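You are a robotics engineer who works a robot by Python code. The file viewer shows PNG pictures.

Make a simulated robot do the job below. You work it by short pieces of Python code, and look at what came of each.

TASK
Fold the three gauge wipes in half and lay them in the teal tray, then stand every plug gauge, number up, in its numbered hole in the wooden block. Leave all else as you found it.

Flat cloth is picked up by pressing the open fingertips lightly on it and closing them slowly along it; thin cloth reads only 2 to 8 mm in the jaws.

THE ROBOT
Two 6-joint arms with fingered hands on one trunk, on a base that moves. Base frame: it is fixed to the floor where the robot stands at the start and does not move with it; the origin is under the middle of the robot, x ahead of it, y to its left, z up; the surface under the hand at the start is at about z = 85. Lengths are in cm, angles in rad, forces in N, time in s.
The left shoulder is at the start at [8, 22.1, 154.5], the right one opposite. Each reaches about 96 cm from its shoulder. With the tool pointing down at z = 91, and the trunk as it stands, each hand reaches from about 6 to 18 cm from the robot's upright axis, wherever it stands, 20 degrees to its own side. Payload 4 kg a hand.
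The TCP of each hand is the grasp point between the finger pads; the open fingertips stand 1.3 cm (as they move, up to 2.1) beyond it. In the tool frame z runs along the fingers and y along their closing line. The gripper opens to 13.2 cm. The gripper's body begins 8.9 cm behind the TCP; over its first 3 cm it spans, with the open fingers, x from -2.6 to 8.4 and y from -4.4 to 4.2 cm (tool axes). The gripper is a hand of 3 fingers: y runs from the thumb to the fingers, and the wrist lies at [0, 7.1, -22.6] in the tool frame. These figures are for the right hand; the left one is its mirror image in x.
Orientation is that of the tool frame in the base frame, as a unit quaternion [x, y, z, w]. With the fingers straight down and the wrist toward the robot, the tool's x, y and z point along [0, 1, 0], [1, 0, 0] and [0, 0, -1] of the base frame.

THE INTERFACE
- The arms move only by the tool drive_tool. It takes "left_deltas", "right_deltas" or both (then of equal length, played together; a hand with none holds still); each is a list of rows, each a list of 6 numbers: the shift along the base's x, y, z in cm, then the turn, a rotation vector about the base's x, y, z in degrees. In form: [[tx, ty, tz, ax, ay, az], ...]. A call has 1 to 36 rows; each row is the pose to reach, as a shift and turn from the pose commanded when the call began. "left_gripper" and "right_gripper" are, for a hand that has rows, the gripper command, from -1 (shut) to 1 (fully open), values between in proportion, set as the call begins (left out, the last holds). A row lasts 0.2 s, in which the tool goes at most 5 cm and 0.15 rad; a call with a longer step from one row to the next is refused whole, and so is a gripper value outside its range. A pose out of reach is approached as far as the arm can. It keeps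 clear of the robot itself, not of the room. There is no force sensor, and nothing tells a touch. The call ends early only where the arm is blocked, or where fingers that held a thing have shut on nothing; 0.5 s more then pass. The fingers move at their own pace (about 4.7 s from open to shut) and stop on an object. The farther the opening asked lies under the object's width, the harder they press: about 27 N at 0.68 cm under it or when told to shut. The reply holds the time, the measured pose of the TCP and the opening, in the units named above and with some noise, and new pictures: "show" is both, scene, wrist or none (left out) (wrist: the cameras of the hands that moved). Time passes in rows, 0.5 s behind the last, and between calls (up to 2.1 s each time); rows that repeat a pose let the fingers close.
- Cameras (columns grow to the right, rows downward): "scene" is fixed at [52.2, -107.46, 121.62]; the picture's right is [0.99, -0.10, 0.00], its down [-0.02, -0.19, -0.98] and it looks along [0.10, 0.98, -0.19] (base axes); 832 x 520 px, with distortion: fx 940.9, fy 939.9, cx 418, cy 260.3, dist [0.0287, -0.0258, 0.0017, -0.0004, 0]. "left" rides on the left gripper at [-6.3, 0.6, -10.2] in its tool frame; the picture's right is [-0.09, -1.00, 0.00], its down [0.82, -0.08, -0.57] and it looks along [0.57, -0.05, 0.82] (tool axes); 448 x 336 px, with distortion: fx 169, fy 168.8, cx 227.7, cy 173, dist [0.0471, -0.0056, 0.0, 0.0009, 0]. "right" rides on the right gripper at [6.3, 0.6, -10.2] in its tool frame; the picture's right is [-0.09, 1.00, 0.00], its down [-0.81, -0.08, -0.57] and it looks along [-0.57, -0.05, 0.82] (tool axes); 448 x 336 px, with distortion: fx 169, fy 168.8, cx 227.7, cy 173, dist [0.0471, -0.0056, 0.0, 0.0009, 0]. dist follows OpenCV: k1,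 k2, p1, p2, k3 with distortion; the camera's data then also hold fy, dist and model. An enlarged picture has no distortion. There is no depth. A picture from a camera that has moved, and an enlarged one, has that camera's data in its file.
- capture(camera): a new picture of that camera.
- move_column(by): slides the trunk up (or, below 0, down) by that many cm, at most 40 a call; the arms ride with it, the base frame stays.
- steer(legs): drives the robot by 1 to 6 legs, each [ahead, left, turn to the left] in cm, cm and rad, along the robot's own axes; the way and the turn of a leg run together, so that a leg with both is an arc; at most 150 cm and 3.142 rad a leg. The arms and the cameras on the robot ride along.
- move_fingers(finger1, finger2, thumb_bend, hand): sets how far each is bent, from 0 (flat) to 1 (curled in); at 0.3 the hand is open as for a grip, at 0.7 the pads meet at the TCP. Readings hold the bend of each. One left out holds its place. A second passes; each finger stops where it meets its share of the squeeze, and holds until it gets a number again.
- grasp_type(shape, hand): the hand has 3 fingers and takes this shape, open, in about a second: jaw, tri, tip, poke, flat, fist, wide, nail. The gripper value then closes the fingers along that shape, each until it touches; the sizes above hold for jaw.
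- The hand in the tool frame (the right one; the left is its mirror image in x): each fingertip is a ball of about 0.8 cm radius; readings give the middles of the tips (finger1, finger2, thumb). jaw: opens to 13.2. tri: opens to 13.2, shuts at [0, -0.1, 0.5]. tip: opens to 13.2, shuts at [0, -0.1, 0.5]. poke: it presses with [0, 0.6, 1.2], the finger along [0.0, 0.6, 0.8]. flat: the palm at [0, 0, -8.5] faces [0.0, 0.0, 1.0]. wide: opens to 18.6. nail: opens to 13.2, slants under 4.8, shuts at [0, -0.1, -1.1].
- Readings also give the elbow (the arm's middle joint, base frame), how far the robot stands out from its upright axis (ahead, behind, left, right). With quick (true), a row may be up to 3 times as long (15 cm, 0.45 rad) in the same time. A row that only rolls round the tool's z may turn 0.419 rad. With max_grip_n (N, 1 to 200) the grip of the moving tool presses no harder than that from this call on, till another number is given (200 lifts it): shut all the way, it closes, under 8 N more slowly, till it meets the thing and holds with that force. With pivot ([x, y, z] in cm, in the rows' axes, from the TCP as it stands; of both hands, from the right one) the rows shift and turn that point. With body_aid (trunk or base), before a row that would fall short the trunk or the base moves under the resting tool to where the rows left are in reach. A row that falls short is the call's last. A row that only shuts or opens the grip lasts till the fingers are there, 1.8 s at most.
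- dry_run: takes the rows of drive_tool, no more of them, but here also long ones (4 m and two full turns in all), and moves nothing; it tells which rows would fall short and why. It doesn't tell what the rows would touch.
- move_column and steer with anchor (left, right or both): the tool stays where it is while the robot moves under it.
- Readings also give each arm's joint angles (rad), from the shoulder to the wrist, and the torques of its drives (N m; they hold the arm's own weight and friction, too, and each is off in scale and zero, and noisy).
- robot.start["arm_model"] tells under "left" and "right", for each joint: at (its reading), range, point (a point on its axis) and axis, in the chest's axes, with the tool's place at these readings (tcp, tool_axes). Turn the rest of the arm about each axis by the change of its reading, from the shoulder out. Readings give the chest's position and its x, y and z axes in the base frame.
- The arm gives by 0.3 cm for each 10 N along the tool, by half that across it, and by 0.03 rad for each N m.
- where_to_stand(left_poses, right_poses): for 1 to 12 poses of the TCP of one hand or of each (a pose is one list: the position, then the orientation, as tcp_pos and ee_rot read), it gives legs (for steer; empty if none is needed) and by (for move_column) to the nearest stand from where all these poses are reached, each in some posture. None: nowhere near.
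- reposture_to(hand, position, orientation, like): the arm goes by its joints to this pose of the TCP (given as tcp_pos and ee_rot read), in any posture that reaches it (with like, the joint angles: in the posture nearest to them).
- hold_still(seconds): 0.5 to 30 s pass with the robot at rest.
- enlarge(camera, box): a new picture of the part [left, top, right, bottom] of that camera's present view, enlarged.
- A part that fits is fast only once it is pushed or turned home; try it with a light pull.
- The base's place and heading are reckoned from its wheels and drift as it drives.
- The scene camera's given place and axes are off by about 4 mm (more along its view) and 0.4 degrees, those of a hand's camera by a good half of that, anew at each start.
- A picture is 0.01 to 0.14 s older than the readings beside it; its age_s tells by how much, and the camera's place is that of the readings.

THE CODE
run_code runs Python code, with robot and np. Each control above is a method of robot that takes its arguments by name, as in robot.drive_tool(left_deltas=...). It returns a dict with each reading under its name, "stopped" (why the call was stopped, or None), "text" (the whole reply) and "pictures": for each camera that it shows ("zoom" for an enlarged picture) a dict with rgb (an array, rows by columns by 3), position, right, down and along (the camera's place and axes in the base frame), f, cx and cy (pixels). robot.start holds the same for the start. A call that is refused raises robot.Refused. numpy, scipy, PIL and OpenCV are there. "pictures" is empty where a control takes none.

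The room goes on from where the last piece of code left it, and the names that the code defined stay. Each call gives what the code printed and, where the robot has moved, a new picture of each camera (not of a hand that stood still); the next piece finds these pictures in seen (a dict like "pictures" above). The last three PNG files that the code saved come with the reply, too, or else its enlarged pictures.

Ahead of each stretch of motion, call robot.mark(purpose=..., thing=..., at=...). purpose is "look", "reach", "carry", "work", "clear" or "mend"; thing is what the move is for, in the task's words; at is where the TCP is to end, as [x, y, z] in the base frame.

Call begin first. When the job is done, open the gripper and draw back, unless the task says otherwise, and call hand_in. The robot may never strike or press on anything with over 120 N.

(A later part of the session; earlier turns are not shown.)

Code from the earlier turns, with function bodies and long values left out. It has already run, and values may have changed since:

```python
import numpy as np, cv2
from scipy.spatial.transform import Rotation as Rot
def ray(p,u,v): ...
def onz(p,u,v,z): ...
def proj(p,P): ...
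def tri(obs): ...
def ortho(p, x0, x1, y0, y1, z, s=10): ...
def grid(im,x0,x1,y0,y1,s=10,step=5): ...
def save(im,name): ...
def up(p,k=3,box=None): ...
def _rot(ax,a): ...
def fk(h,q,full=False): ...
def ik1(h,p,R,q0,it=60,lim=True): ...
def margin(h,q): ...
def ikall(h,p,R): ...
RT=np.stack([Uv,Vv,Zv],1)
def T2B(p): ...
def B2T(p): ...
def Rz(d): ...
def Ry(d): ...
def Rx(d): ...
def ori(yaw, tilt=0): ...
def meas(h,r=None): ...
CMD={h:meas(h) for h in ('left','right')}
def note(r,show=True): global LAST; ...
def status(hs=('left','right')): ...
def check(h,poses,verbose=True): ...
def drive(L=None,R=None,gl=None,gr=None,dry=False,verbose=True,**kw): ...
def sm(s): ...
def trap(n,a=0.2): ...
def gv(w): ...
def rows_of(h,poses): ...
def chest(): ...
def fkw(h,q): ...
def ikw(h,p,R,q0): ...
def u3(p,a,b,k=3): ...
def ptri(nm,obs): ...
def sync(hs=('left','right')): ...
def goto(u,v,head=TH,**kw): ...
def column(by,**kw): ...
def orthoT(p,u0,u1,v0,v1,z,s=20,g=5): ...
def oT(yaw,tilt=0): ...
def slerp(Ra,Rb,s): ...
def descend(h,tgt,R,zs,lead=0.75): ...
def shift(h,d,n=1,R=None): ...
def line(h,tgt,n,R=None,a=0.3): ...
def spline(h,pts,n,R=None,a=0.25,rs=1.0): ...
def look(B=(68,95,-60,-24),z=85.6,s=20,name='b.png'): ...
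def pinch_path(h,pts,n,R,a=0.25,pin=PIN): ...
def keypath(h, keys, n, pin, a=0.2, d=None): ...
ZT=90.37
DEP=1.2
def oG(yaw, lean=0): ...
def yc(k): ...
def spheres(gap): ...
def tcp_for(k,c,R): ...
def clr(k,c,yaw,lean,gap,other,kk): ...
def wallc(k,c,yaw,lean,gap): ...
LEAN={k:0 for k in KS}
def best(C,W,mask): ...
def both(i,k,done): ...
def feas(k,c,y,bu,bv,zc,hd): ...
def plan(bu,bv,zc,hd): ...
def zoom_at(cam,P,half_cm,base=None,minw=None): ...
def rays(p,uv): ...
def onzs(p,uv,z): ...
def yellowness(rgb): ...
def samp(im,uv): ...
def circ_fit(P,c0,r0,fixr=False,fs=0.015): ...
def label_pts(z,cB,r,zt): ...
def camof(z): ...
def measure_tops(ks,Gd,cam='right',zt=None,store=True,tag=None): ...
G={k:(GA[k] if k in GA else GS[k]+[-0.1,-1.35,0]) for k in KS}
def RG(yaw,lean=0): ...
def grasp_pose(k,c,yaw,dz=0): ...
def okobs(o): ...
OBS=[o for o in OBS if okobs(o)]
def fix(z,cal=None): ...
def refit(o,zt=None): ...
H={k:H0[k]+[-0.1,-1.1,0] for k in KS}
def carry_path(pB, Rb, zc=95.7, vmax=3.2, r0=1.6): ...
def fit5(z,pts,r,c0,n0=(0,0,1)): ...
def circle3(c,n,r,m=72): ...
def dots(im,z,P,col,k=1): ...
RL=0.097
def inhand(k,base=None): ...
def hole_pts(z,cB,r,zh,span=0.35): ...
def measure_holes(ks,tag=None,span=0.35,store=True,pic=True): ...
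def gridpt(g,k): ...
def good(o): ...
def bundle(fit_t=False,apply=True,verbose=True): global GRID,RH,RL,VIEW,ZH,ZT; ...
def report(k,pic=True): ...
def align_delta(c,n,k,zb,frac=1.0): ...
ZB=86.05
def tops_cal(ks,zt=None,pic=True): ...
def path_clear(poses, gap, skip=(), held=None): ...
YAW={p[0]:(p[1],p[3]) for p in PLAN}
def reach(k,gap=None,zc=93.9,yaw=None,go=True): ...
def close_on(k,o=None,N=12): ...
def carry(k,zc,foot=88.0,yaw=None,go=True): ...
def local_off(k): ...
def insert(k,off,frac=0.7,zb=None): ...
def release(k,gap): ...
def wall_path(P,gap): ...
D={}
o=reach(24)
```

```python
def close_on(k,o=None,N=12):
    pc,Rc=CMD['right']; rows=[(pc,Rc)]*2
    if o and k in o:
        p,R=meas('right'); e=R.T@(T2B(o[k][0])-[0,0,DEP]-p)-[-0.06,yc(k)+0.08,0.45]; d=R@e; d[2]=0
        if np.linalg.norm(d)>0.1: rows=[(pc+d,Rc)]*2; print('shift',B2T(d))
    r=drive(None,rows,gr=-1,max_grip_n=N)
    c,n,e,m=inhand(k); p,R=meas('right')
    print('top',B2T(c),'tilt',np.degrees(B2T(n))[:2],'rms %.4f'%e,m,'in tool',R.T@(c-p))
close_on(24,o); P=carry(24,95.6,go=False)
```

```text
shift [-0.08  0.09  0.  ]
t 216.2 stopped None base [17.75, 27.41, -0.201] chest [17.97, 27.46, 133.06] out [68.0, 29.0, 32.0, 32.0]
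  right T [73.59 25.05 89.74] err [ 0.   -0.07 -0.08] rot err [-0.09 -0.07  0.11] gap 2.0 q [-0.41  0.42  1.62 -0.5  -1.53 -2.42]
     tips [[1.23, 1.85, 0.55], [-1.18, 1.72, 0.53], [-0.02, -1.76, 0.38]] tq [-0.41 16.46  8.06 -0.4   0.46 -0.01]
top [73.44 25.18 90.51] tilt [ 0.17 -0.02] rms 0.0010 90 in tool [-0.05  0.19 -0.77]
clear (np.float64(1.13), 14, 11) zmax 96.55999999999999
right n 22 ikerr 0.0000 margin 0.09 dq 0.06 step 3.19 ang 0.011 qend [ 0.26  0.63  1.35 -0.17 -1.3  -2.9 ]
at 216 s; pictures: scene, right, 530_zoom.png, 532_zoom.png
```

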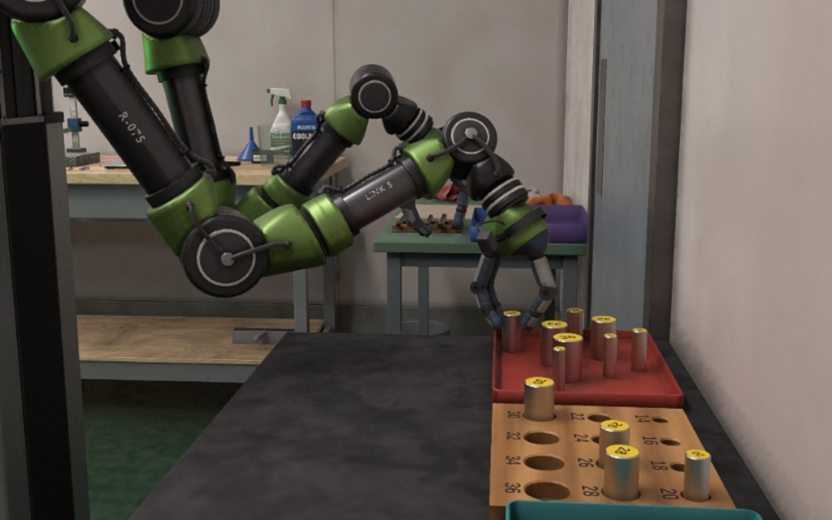

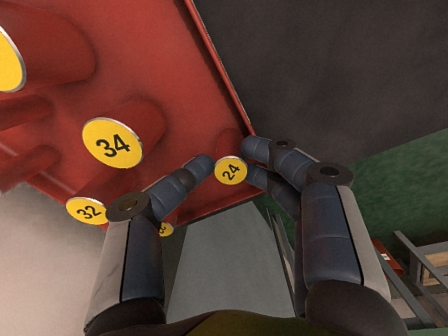

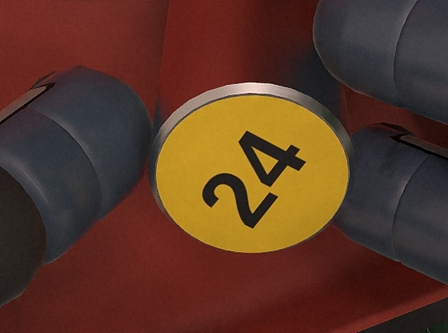

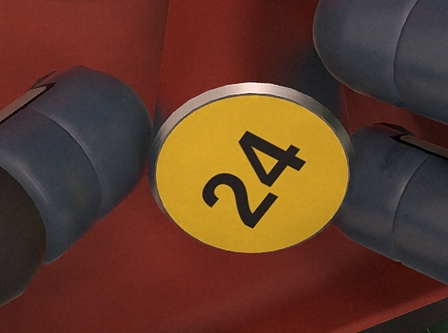

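```python
cn=carry(24,95.6,yaw=140); off=local_off(24)
```

```text
clear (np.float64(1.13), 14, 11) zmax 96.55999999999999
right n 22 ikerr 0.0000 margin 0.26 dq 0.06 step 3.19 ang 0.034 qend [ 0.24  0.64  1.33 -0.29 -1.33 -2.72]
t 221.5 stopped None base [17.75, 27.41, -0.201] chest [18.01, 27.3, 133.06] out [76.0, 29.0, 32.0, 48.0]
  right T [ 81.64 -11.16  92.23] err [ 0.06 -0.16 -0.1 ] rot err [ 0.02 -0.26  0.  ] gap 1.84 q [ 0.24  0.62  1.36 -0.29 -1.33 -2.72]
     tips [[1.22, 1.51, 0.58], [-1.21, 1.43, 0.51], [0.02, -1.64, 0.31]] tq [-0.45 20.59  8.43 -0.39  0.51  0.1 ]
hole 24 [ 81.52 -10.88] d [0.07 0.01] r-r0 0.126 n 26 rms 0.007
gauge 24 top [ 81.5  -10.97  93.  ] tilt [-2.15  1.06] rms 0.0019 in tool [-0.06  0.23 -0.77] foot [ 81.68 -11.06  88.  ] foot-hole [ 0.23 -0.17]
off [0.02 0.07] {14: [0.03, 0.08], 18: [0.03, 0.07], 32: [0.01, 0.08], 34: [0.01, 0.06]}
at 222 s; pictures: scene, right, rep.png
```

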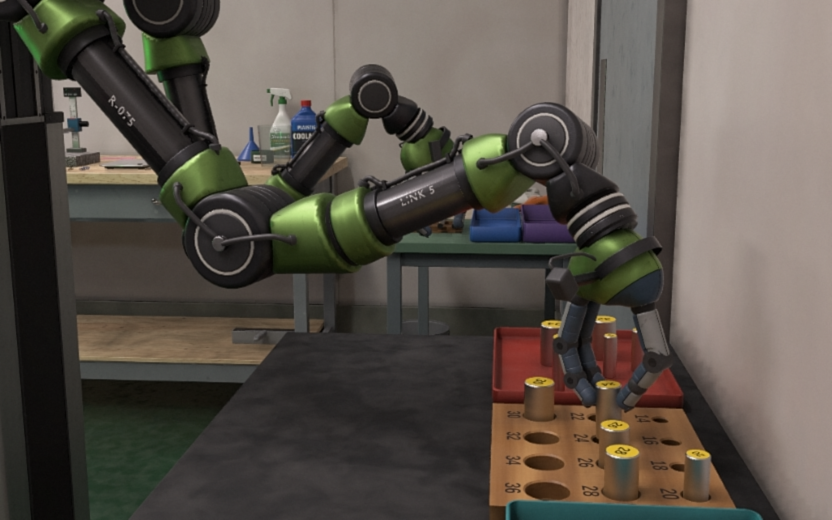

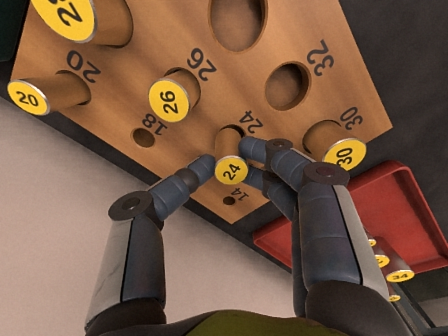

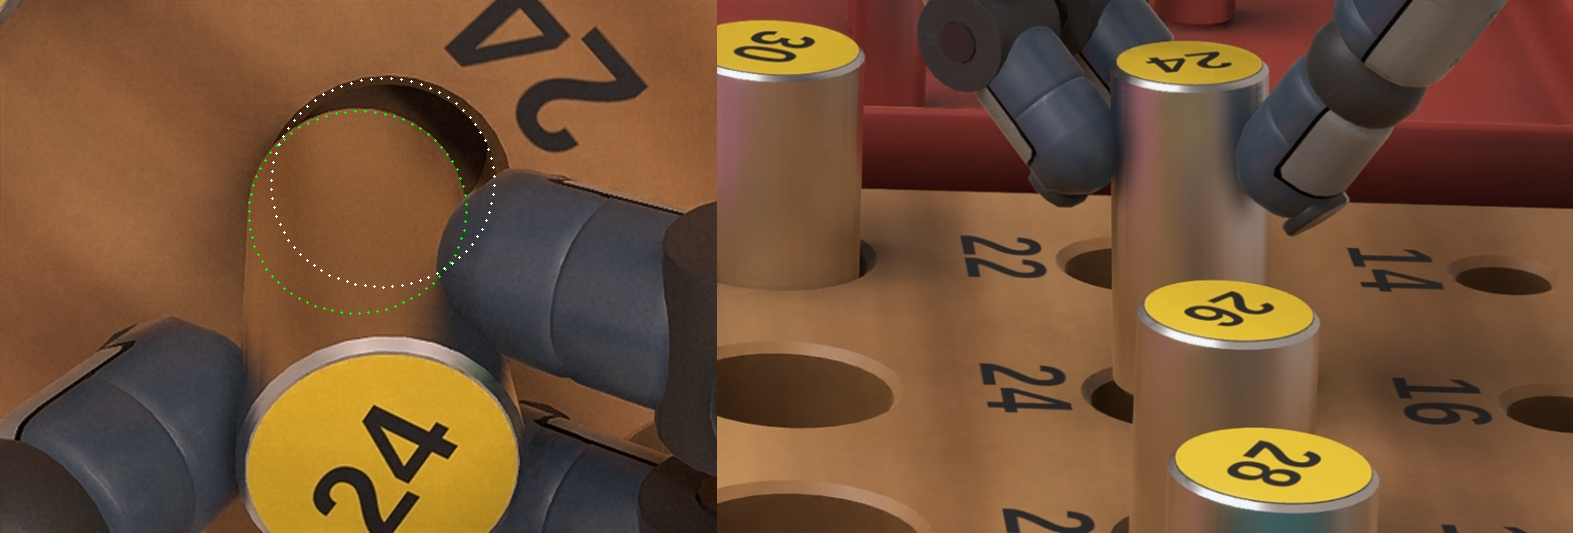

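```python
cn=insert(24,[0.03,0.05])
```

```text
right n 6 ikerr 0.0001 margin 0.28 dq 0.04 step 0.53 ang 0.015 qend [ 0.24  0.64  1.28 -0.29 -1.31 -2.71]
t 223.1 stopped None base [17.75, 27.41, -0.201] chest [18.02, 27.3, 133.06] out [76.0, 29.0, 32.0, 48.0]
  right T [ 81.56 -10.93  90.34] err [ 0.06 -0.09 -0.03] rot err [0.16 0.1  0.  ] gap 1.82 q [ 0.24  0.63  1.3  -0.28 -1.32 -2.72]
     tips [[1.22, 1.51, 0.58], [-1.21, 1.43, 0.51], [-0.02, -1.68, 0.33]] tq [ 0.11 19.19  7.72 -0.15  0.61  0.04]
gauge 24 top [ 81.45 -10.8   91.11] tilt [ 0.15 -0.25] rms 0.0015 in tool [-0.03  0.19 -0.76] foot [ 81.44 -10.78  86.11] foot-hole [-0.01  0.12]
at 223 s; pictures: scene, right, rep.png
```

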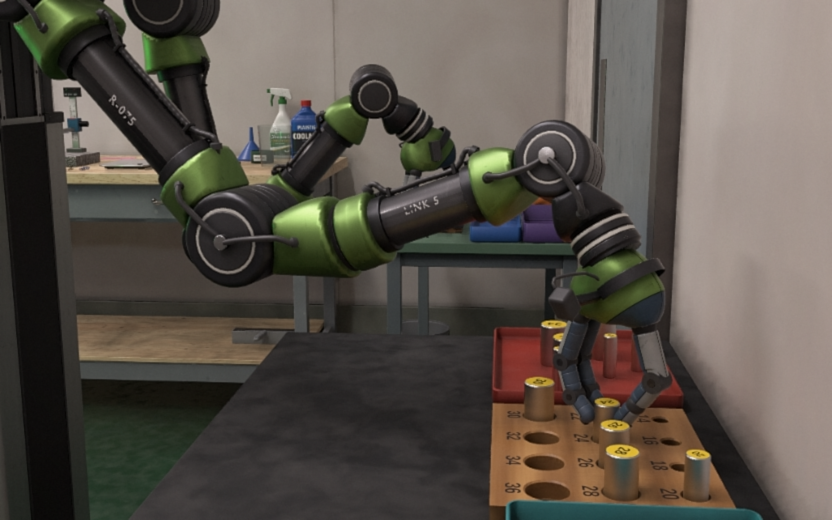

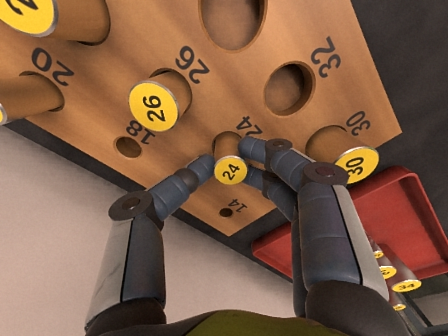

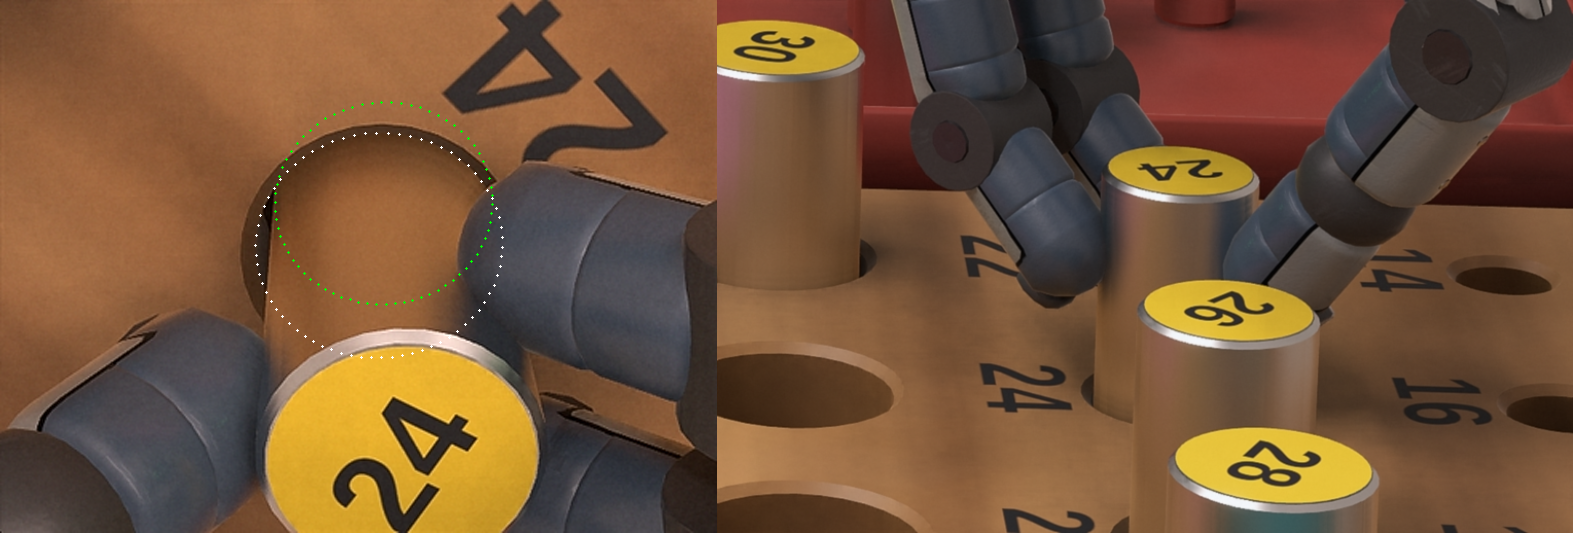

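```python
print(path_clear([CMD['right']],4.6,skip=(24,)))
release(24,4.5)
P=reach(36,go=False)
for y in (145,150,155,160,165):
    print(y,[round(clr(36,G[36],y,0,4.6,G[j],j),2) for j in (34,16,14)])
```

```text
(np.float64(1.34), 30, 0)
clear at open (np.float64(1.39), 30, 0)
t 224.2 stopped None base [17.75, 27.41, -0.201] chest [17.99, 27.32, 133.06] out [76.0, 29.0, 32.0, 48.0]
  right T [ 81.56 -10.88  90.34] err [ 0.06 -0.03 -0.03] rot err [ 0.12 -0.05  0.  ] gap 4.44 q [ 0.24  0.63  1.3  -0.28 -1.32 -2.71]
     tips [[1.17, 2.94, 0.52], [-1.27, 3.06, 0.52], [-0.03, -3.06, 0.42]] tq [-0.28 20.3   7.2  -0.22  0.49 -0.02]
top [ 81.47 -10.77  91.08] top-hole [0.02 0.12] tilt [-0.12 -0.21] rms 0.0012
clear (np.float64(0.48), 36, 13) (np.float64(1.27), 16, 15)
right n 16 ikerr 0.0000 margin 0.24 dq 0.05 step 3.18 ang 0.067 qend [-0.17  0.51  1.48 -0.32 -1.36 -2.68]
145 [np.float64(0.46), np.float64(2.3), np.float64(3.39)]
150 [np.float64(0.86), np.float64(1.98), np.float64(3.65)]
155 [np.float64(1.24), np.float64(1.62), np.float64(3.73)]
160 [np.float64(1.54), np.float64(1.25), np.float64(3.47)]
165 [np.float64(1.8), np.float64(0.88), np.float64(3.21)]
at 224 s; pictures: scene, right, 561_zoom.png
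```

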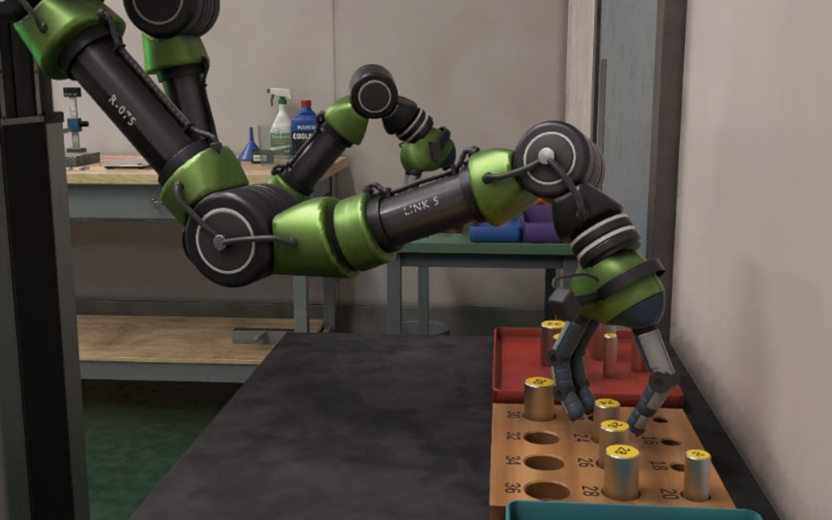

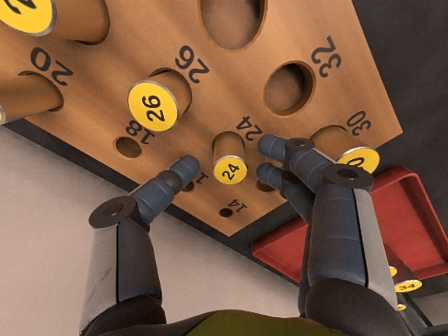

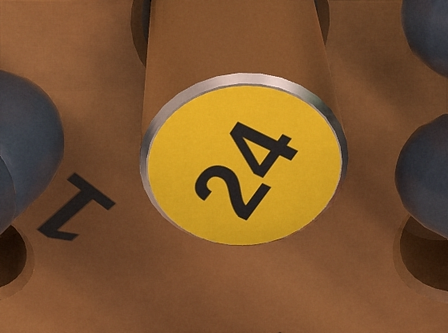

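```python
G0={k:G[k].copy() for k in G}
G[36]=G0[36]+[-0.04,0.09,0]
o=reach(36,yaw=158)
```

```text
clear (np.float64(0.48), 36, 13) (np.float64(1.35), 34, 14)
right n 16 ikerr 0.0000 margin 0.27 dq 0.06 step 3.19 ang 0.060 qend [-0.17  0.51  1.47 -0.34 -1.37 -2.64]
t 228.3 stopped None base [17.75, 27.41, -0.201] chest [17.99, 27.41, 133.06] out [75.0, 29.0, 32.0, 30.0]
  right T [80.   13.91 89.76] err [ 0.04 -0.   -0.06] rot err [-0.15  0.18 -0.18] gap 4.44 q [-0.17  0.5   1.49 -0.35 -1.38 -2.64]
     tips [[1.17, 2.94, 0.52], [-1.27, 3.06, 0.52], [-0.03, -3.06, 0.42]] tq [-0.1  16.44  7.61 -0.15  0.43  0.03]
36 T [79.83 13.94] d [-0.04 -0.  ] r-r0 0.002 n 90 rms 0.001
top in tool [0.03 0.17 0.48] want [0, np.float64(0.1), 0.45]
at 228 s; pictures: scene, right, tops.png
```

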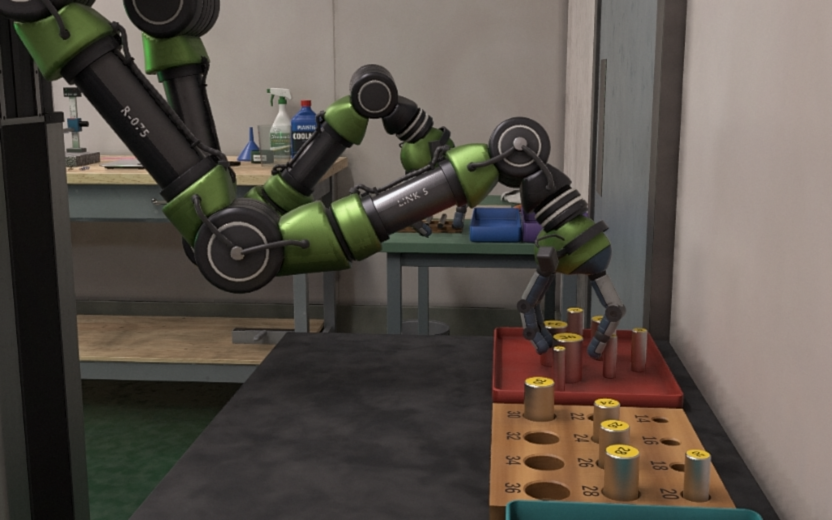

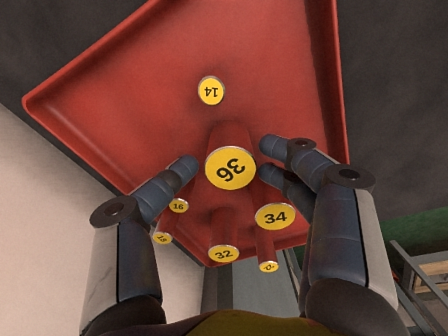

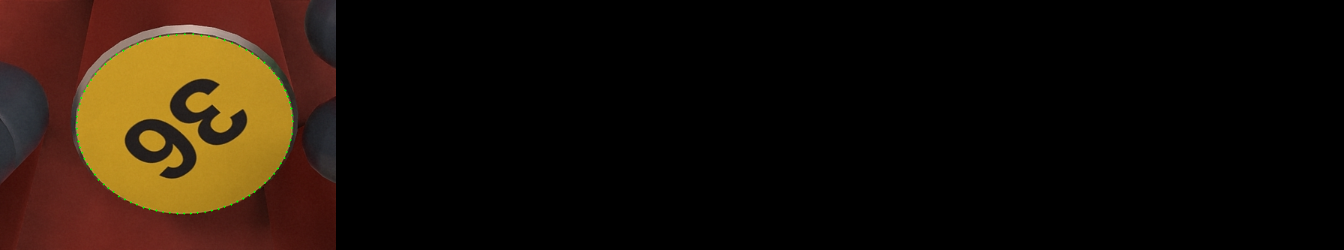

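```python
close_on(36,o,N=16); P=carry(36,96.2,go=False)
```

```text
t 229.8 stopped None base [17.75, 27.41, -0.201] chest [18.01, 27.4, 133.05] out [74.0, 29.0, 32.0, 30.0]
  right T [79.98 13.84 89.65] err [ 0.02 -0.06 -0.17] rot err [-0.06  0.25 -0.18] gap 2.85 q [-0.17  0.5   1.49 -0.35 -1.38 -2.64]
     tips [[1.19, 2.28, 0.45], [-1.19, 2.23, 0.56], [0.01, -2.27, 0.43]] tq [-0.28 17.49  8.47 -0.25  0.59  0.04]
top [79.78 13.95 90.52] tilt [-0.26  0.06] rms 0.0014 90 in tool [-0.02  0.23 -0.87]
clear (np.float64(0.59), 30, 12) zmax 97.16
right n 23 ikerr 0.0001 margin 0.14 dq 0.06 step 3.17 ang 0.052 qend [ 0.45  0.59  1.4  -0.21 -1.33 -2.84]
at 230 s; pictures: scene, right, 569_zoom.png, 571_zoom.png
```

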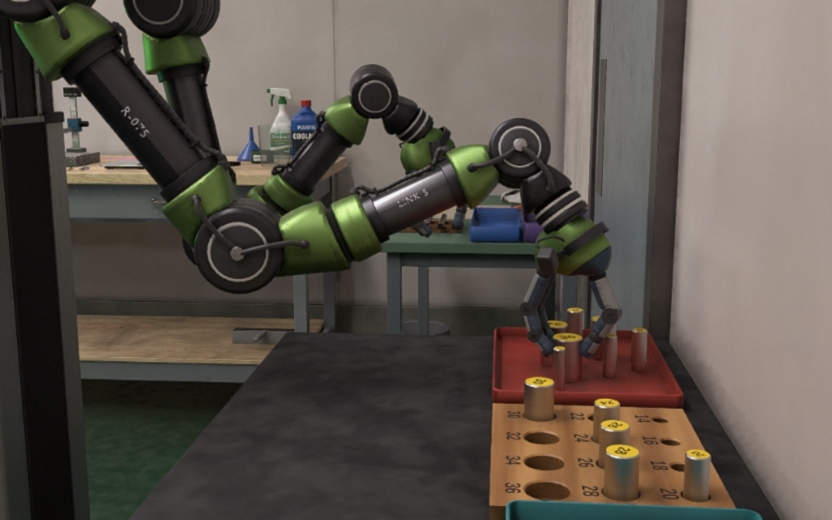

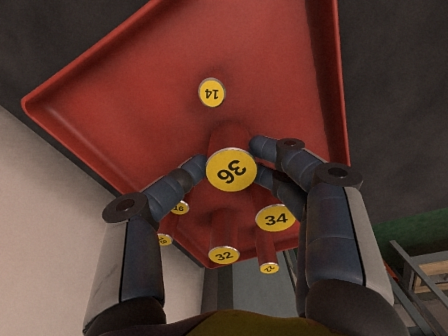

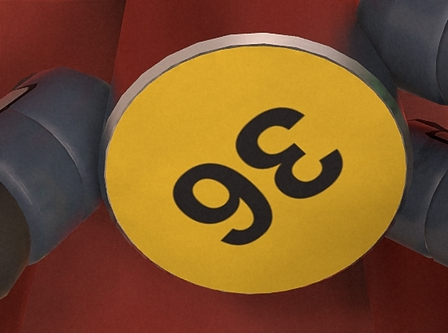

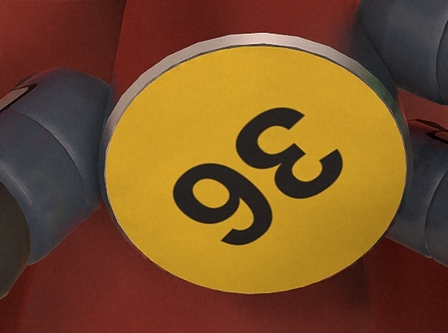

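```python
cn=carry(36,96.3,yaw=130,foot=88.1); off=local_off(36)
```

```text
clear (np.float64(0.69), 30, 12) zmax 97.25999999999999
right n 23 ikerr 0.0001 margin 0.23 dq 0.05 step 3.18 ang 0.063 qend [ 0.44  0.6   1.39 -0.27 -1.35 -2.75]
t 235.5 stopped None base [17.75, 27.41, -0.201] chest [18.01, 27.24, 133.05] out [69.0, 29.0, 32.0, 58.0]
  right T [ 75.44 -22.56  92.26] err [ 0.02 -0.06 -0.07] rot err [-0.26  0.01 -0.19] gap 2.76 q [ 0.44  0.59  1.42 -0.27 -1.36 -2.76]
     tips [[1.19, 2.28, 0.45], [-1.19, 2.23, 0.56], [-0.05, -2.07, 0.4]] tq [-1.07 20.09 10.41 -0.43  0.48  0.07]
hole 36 [ 75.38 -22.36] d [0.12 0.  ] r-r0 0.158 n 35 rms 0.008
gauge 36 top [ 75.26 -22.37  93.1 ] tilt [-1.75  0.47] rms 0.0023 in tool [ 0.01  0.26 -0.84] foot [ 75.41 -22.41  88.1 ] foot-hole [ 0.16 -0.04]
off [0.09 0.09] {14: [0.08, 0.12], 16: [0.09, 0.1], 18: [0.1, 0.08]}
at 236 s; pictures: scene, right, rep.png
```

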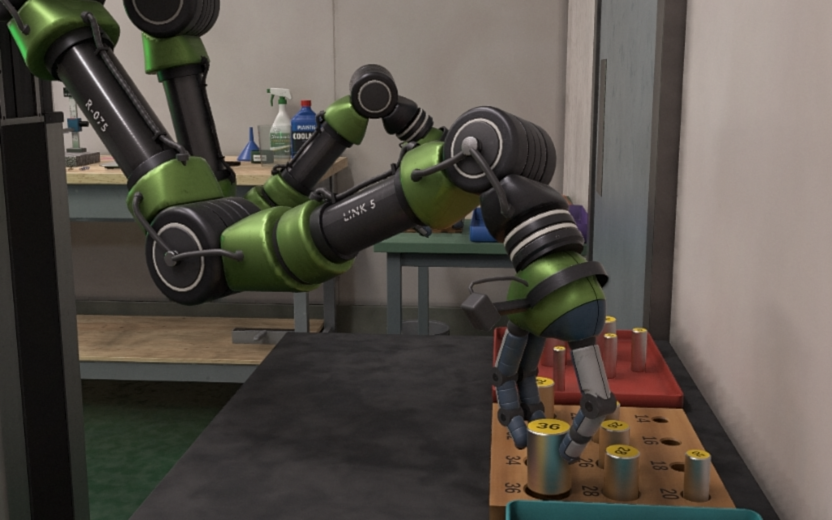

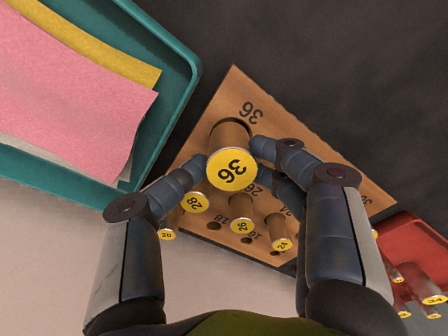

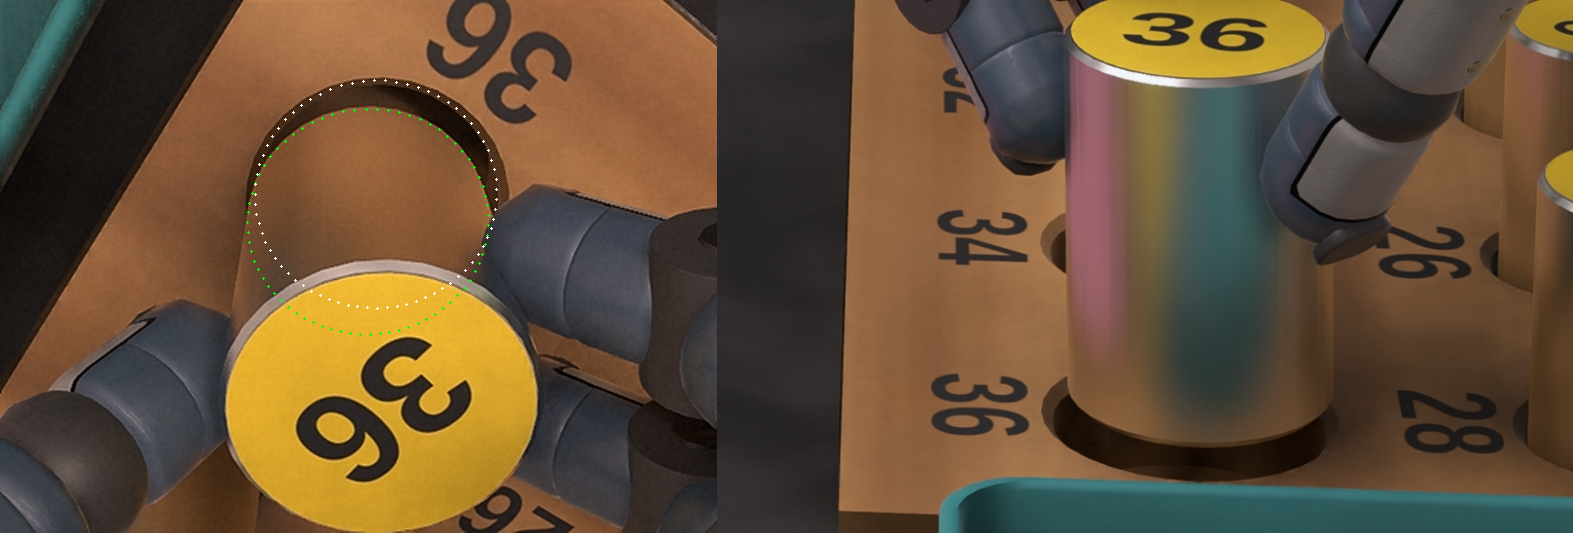

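```python
cn=insert(36,[0.05,0.05])
```

```text
right n 6 ikerr 0.0001 margin 0.25 dq 0.03 step 0.55 ang 0.011 qend [ 0.44  0.6   1.34 -0.28 -1.32 -2.74]
t 237.0 stopped None base [17.75, 27.41, -0.201] chest [18.01, 27.24, 133.06] out [69.0, 29.0, 32.0, 58.0]
  right T [ 75.46 -22.52  90.27] err [ 0.05 -0.08 -0.01] rot err [-0.21  0.1  -0.19] gap 2.76 q [ 0.44  0.59  1.37 -0.28 -1.33 -2.75]
     tips [[1.19, 2.28, 0.45], [-1.19, 2.23, 0.56], [-0.05, -2.07, 0.4]] tq [-0.1  20.25  8.97 -0.44  0.61  0.18]
gauge 36 top [ 75.31 -22.33  91.11] tilt [-0.51  0.05] rms 0.0021 in tool [ 0.    0.25 -0.84] foot [ 75.36 -22.34  86.11] foot-hole [0.1  0.03]
at 237 s; pictures: scene, right, rep.png
```

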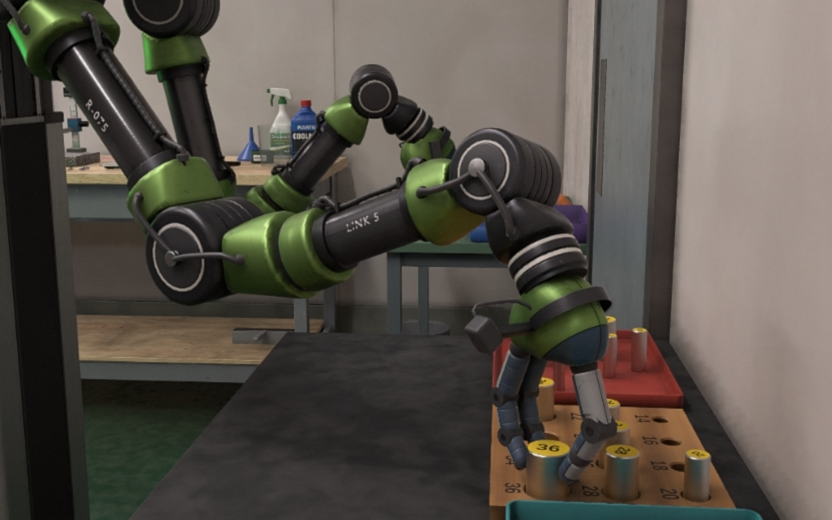

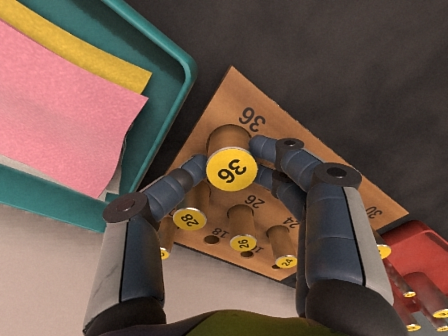

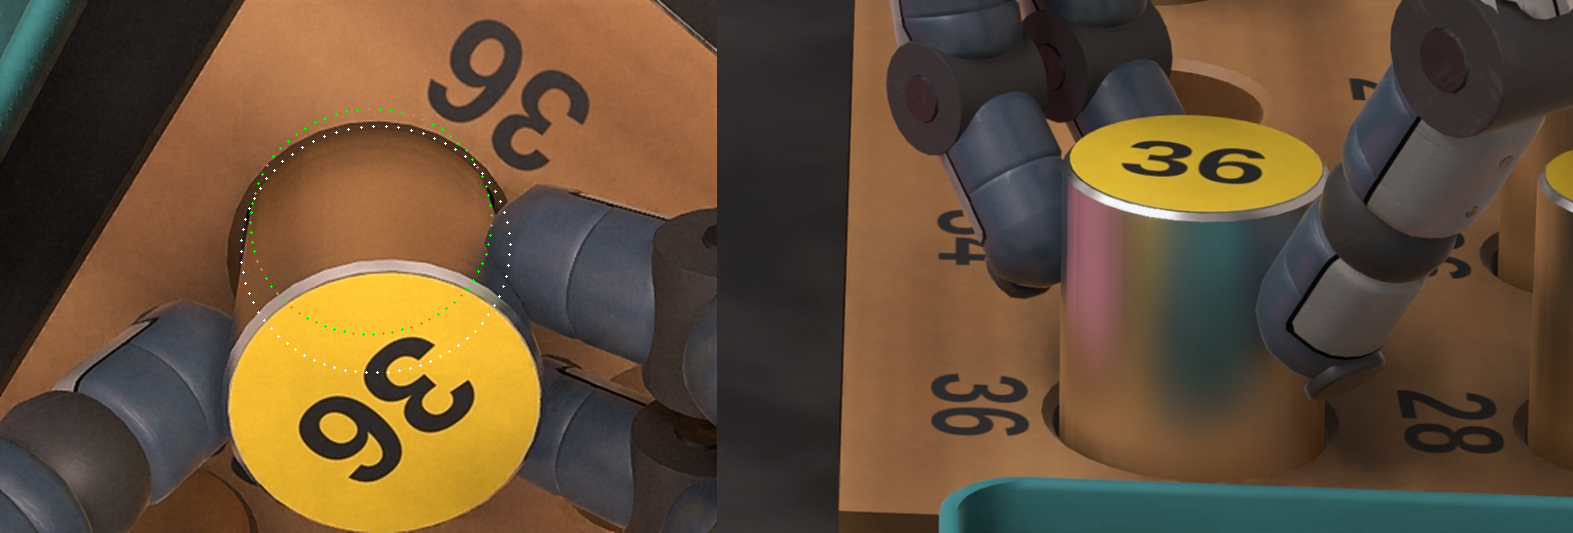

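```python
c,n=release(36,4.4)
assert abs(c[2]-91.1)<0.12
G[34]=G0[34]+[-0.03,0.07,0]
o=reach(34)
```

```text
clear at open (np.float64(2.18), 28, 0)
t 238.2 stopped None base [17.75, 27.41, -0.201] chest [17.96, 27.29, 133.06] out [69.0, 29.0, 32.0, 58.0]
  right T [ 75.44 -22.49  90.25] err [ 0.04 -0.05 -0.03] rot err [-0.21  0.1  -0.19] gap 4.3 q [ 0.44  0.59  1.36 -0.28 -1.32 -2.75]
     tips [[1.15, 2.96, 0.61], [-1.19, 3.0, 0.49], [-0.03, -3.09, 0.41]] tq [ 0.42 18.61  7.46 -0.26  0.34  0.13]
top [ 75.36 -22.34  91.1 ] top-hole [0.1  0.03] tilt [-0.05 -0.09] rms 0.0019
clear (np.float64(0.36), 36, 2) (np.float64(2.04), 16, 22)
right n 23 ikerr 0.0001 margin 0.24 dq 0.06 step 3.18 ang 0.010 qend [-0.32  0.57  1.37 -0.61 -1.57 -2.17]
t 243.9 stopped None base [17.75, 27.41, -0.201] chest [18.0, 27.44, 133.06] out [73.0, 29.0, 32.0, 31.0]
  right T [78.85 19.82 89.71] err [ 0.05 -0.06 -0.11] rot err [ 0.11 -0.2   0.15] gap 4.3 q [-0.31  0.56  1.4  -0.6  -1.57 -2.18]
     tips [[1.15, 2.96, 0.61], [-1.19, 3.0, 0.49], [-0.03, -3.09, 0.41]] tq [-0.31 17.01  8.23 -0.41  0.38  0.04]
34 T [78.73 19.89] d [ 0.   -0.06] r-r0 0.004 n 90 rms 0.001
top in tool [0.04 0.14 0.42] want [0, np.float64(0.1), 0.45]
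at 244 s; pictures: scene, right, tops.png
```

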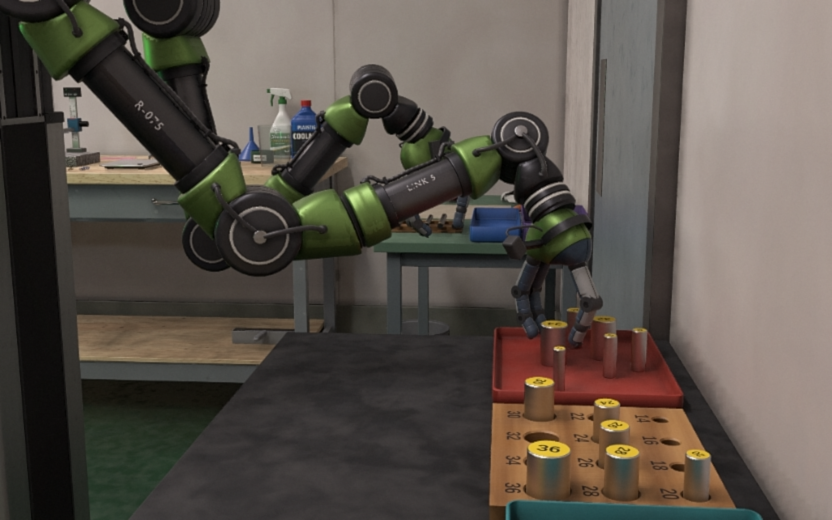

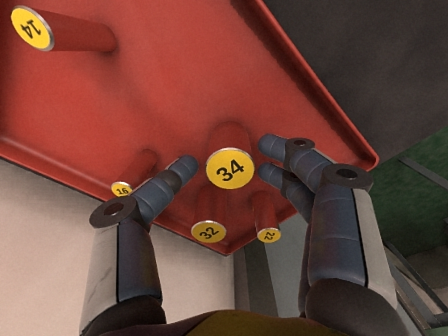

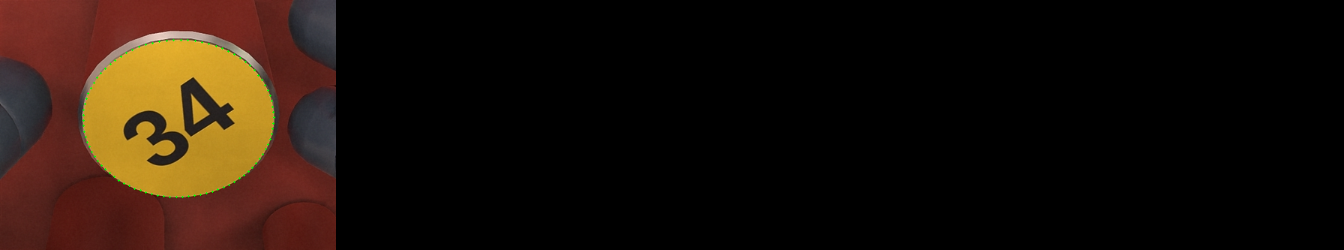

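```python
def carry(k,zc,foot=88.1,yaw=None,go=True):
    c,n,e,m=inhand(k); p,R=meas('right'); loc=R.T@(c-p); assert np.degrees(np.arccos(n[2]))<4 and e<0.006
    Rb=RT@oG(yaw or YAW[k][1],LEAN[k])
    # the gauge swings about 2 degrees toward the thumb once lifted: lean the hand against that on the way
    Rb=Rot.from_rotvec(np.cross(Rb[:,1],[0,0,1.])*np.radians(1.2)).as_matrix()@Rb
    tgt=T2B([H[k][0],H[k][1],foot+5])-Rb@loc+T2B([0.02,0.15,0.1])
    P=carry_path(tgt,Rb,zc=zc)
    cl=path_clear(P,k/10-0.8,held=k); print('clear',cl,'zmax',max(p[2] for p,R in P)); me,mm,q=check('right',P)
    if not go: return P
    assert me<0.01 and mm>0.05 and cl[0]>0.5
    robot.mark(purpose='carry',thing='plug gauge %d'%k,at=(tgt+[0,0,ZB-foot]).tolist())
    r=drive(None,P)
    if r['stopped']: sync(('right',)); return
    return report(k)
close_on(34,None,N=16); cn=carry(34,96.3); off=local_off(34)
```

```text
t 245.2 stopped None base [17.75, 27.41, -0.201] chest [18.01, 27.44, 133.05] out [72.0, 29.0, 32.0, 31.0]
  right T [78.84 19.82 89.67] err [ 0.04 -0.05 -0.15] rot err [ 0.11 -0.2   0.15] gap 2.6 q [-0.31  0.56  1.4  -0.6  -1.57 -2.18]
     tips [[1.21, 2.2, 0.49], [-1.17, 2.02, 0.53], [0.02, -2.11, 0.4]] tq [ 0.69 18.84  8.35 -0.71  0.4   0.03]
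top [78.73 19.91 90.51] tilt [ 0.03 -0.05] rms 0.0013 90 in tool [ 0.02  0.14 -0.84]
clear (np.float64(0.72), 30, 14) zmax 97.25999999999999
right n 23 ikerr 0.0001 margin 0.21 dq 0.06 step 3.17 ang 0.003 qend [ 0.36  0.54  1.49 -0.26 -1.41 -2.77]
t 250.7 stopped None base [17.75, 27.41, -0.201] chest [18.01, 27.26, 133.05] out [69.0, 29.0, 32.0, 53.0]
  right T [ 75.51 -16.66  92.26] err [ 0.03 -0.16 -0.1 ] rot err [-0.2  -0.11 -0.21] gap 2.53 q [ 0.36  0.53  1.52 -0.26 -1.42 -2.77]
     tips [[1.19, 2.11, 0.57], [-1.17, 2.02, 0.53], [0.02, -2.11, 0.4]] tq [-0.61 20.41  9.42 -0.47  0.56  0.16]
gauge 34 top [ 75.36 -16.58  93.07] tilt [-0.55 -0.63] rms 0.0023 in tool [ 0.05  0.18 -0.81] foot [ 75.4  -16.53  88.07] foot-hole [0.04 0.05]
off [0.06 0.08] {14: [0.06, 0.08], 16: [0.06, 0.07], 22: [0.05, 0.09]}
at 251 s; pictures: scene, right, rep.png
```

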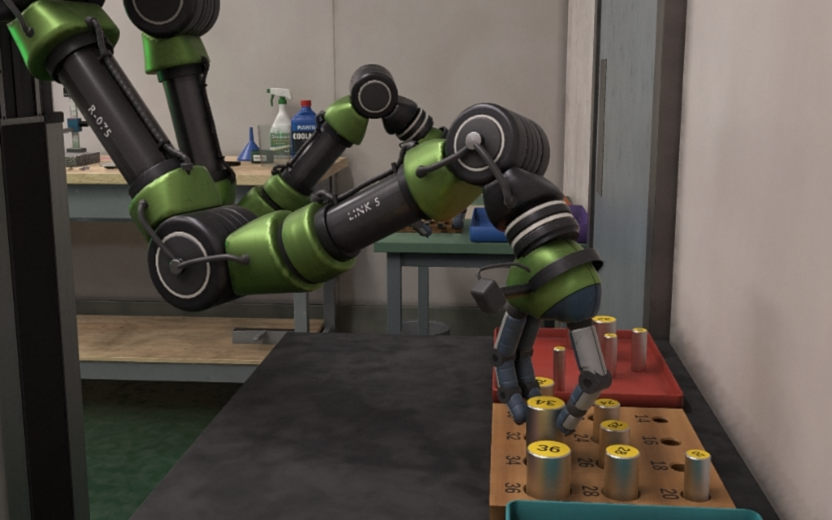

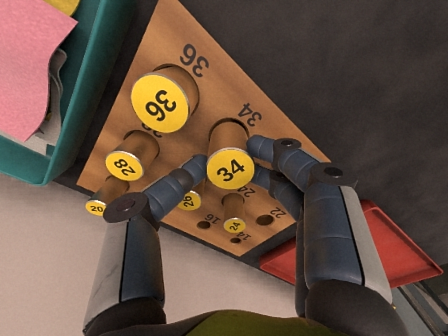

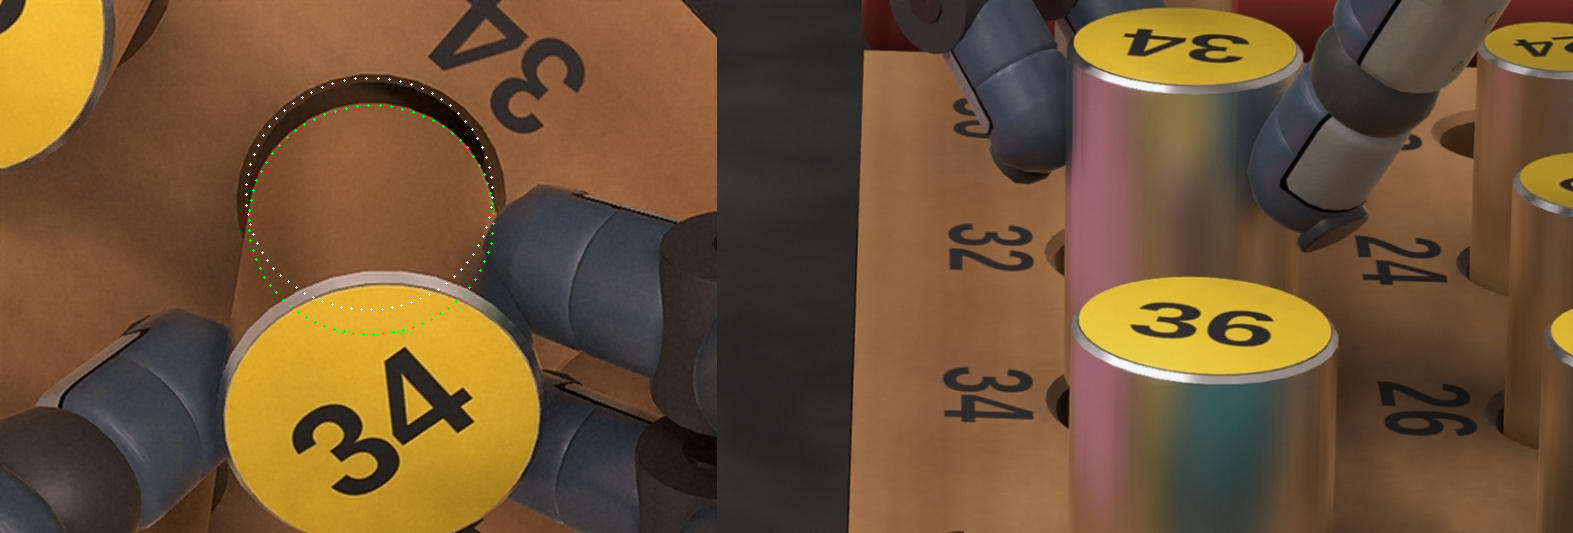

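```python
cn=insert(34,[0.04,0.03])
for k,others in ((22,(32,16,18)),(32,(22,16,18)),(32,(16,18)),(18,(16,32)),(16,(18,32))):
    print(k,others,[(y,float(round(min(clr(k,G[k],y,LEAN[k],k/10+1.0,G[j],j) for j in others),2))) for y in range(60,190,10)])
```

```text
right n 6 ikerr 0.0001 margin 0.24 dq 0.02 step 0.55 ang 0.005 qend [ 0.35  0.53  1.46 -0.27 -1.37 -2.76]
t 252.7 stopped None base [17.75, 27.41, -0.201] chest [17.98, 27.28, 133.06] out [69.0, 29.0, 32.0, 53.0]
  right T [ 75.53 -16.53  90.29] err [ 0.03 -0.04 -0.04] rot err [ 0.17  0.11 -0.18] gap 2.53 q [ 0.36  0.52  1.48 -0.27 -1.38 -2.76]
     tips [[1.19, 2.11, 0.57], [-1.17, 2.02, 0.53], [0.02, -2.11, 0.4]] tq [-0.73 18.68  7.51 -0.22  0.29  0.03]
gauge 34 top [ 75.39 -16.42  91.1 ] tilt [ 0.04 -0.08] rms 0.0018 in tool [ 0.03  0.2  -0.81] foot [ 75.38 -16.41  86.1 ] foot-hole [0.02 0.16]
22 (32, 16, 18) [(60, 2.63), (70, 2.15), (80, 1.53), (90, 0.88), (100, 0.31), (110, -0.1), (120, -0.3), (130, -0.31), (140, -0.12), (150, 0.27), (160, 0.83), (170, 1.47), (180, 2.1)]
32 (22, 16, 18) [(60, 1.97), (70, 1.47), (80, 0.79), (90, 0.05), (100, -0.51), (110, -0.62), (120, -0.5), (130, -0.47), (140, -0.62), (150, -0.54), (160, -0.01), (170, 0.72), (180, 1.42)]
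32 (16, 18) [(60, 2.85), (70, 2.29), (80, 1.88), (90, 1.75), (100, 1.35), (110, 0.76), (120, 0.39), (130, 0.34), (140, 0.63), (150, 1.17), (160, 1.85), (170, 2.58), (180, 3.33)]
18 (16, 32) [(60, 0.3), (70, 0.86), (80, 0.76), (90, 0.29), (100, 0.03), (110, 0.02), (120, 0.29), (130, 0.37), (140, 0.2), (150, 0.26), (160, 0.56), (170, 0.26), (180, -0.32)]
16 (18, 32) [(60, -0.51), (70, -0.19), (80, 0.34), (90, 0.94), (100, 1.37), (110, 1.69), (120, 1.82), (130, 2.13), (140, 2.58), (150, 2.58), (160, 2.15), (170, 1.62), (180, 1.03)]
at 253 s; pictures: scene, right, rep.png
```

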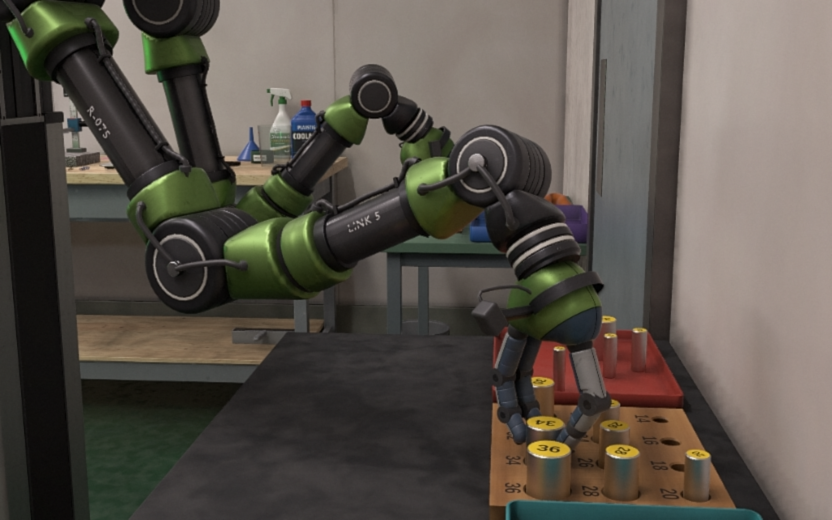

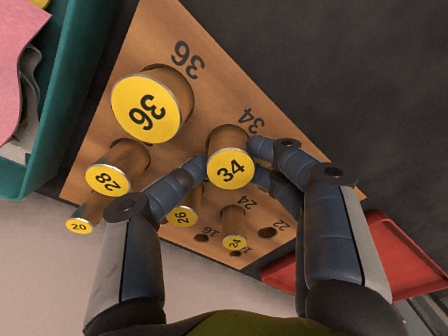

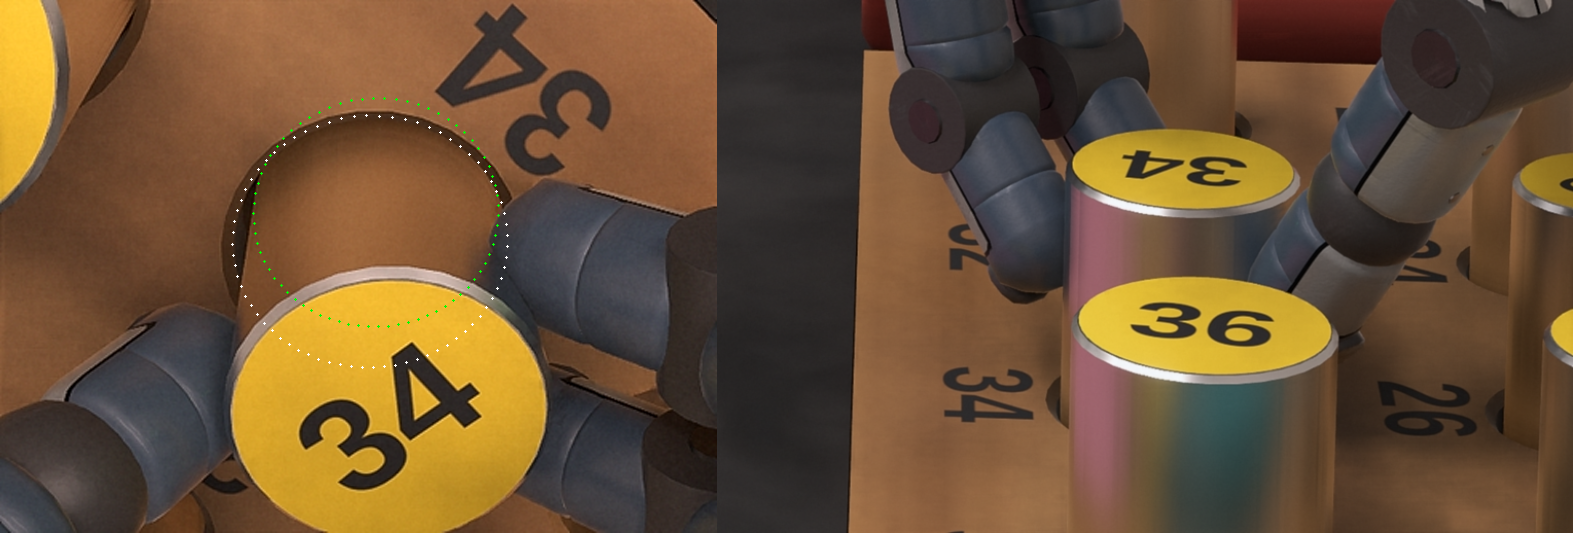

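```python
c,n=release(34,4.0)
assert abs(c[2]-91.1)<0.12
G[22]=G0[22]+[-0.06,0.06,0]
P=reach(22,yaw=170,go=False); print(wall_path(P,4.0))
print([(y,float(round(min(clr(22,H[22],y,0,4.2,H[j],j) for j in (30,24)),2))) for y in range(100,160,5)])
```

```text
clear at open (np.float64(1.66), 36, 0)
t 253.9 stopped None base [17.75, 27.41, -0.201] chest [17.96, 27.32, 133.06] out [70.0, 29.0, 32.0, 53.0]
  right T [ 75.49 -16.54  90.19] err [-0.01 -0.05 -0.14] rot err [ 0.17  0.11 -0.18] gap 4.05 q [ 0.36  0.52  1.48 -0.27 -1.37 -2.76]
     tips [[1.13, 2.79, 0.52], [-1.14, 2.8, 0.48], [-0.02, -2.88, 0.42]] tq [ 0.24 17.48  7.63 -0.26  0.55  0.01]
top [ 75.4  -16.43  91.1 ] top-hole [0.04 0.15] tilt [-0.1  -0.09] rms 0.0017
clear (np.float64(0.36), 34, 2) (np.float64(1.52), 32, 23)
right n 24 ikerr 0.0001 margin 0.23 dq 0.06 step 3.15 ang 0.065 qend [-0.37  0.64  1.24 -0.35 -1.28 -2.62]
5.55717748174485
[(100, -0.1), (105, 0.09), (110, 0.35), (115, 0.67), (120, 1.01), (125, 1.29), (130, 0.91), (135, 0.55), (140, 0.2), (145, -0.12), (150, -0.38), (155, -0.55)]
at 254 s; pictures: scene, right, 632_zoom.png
```

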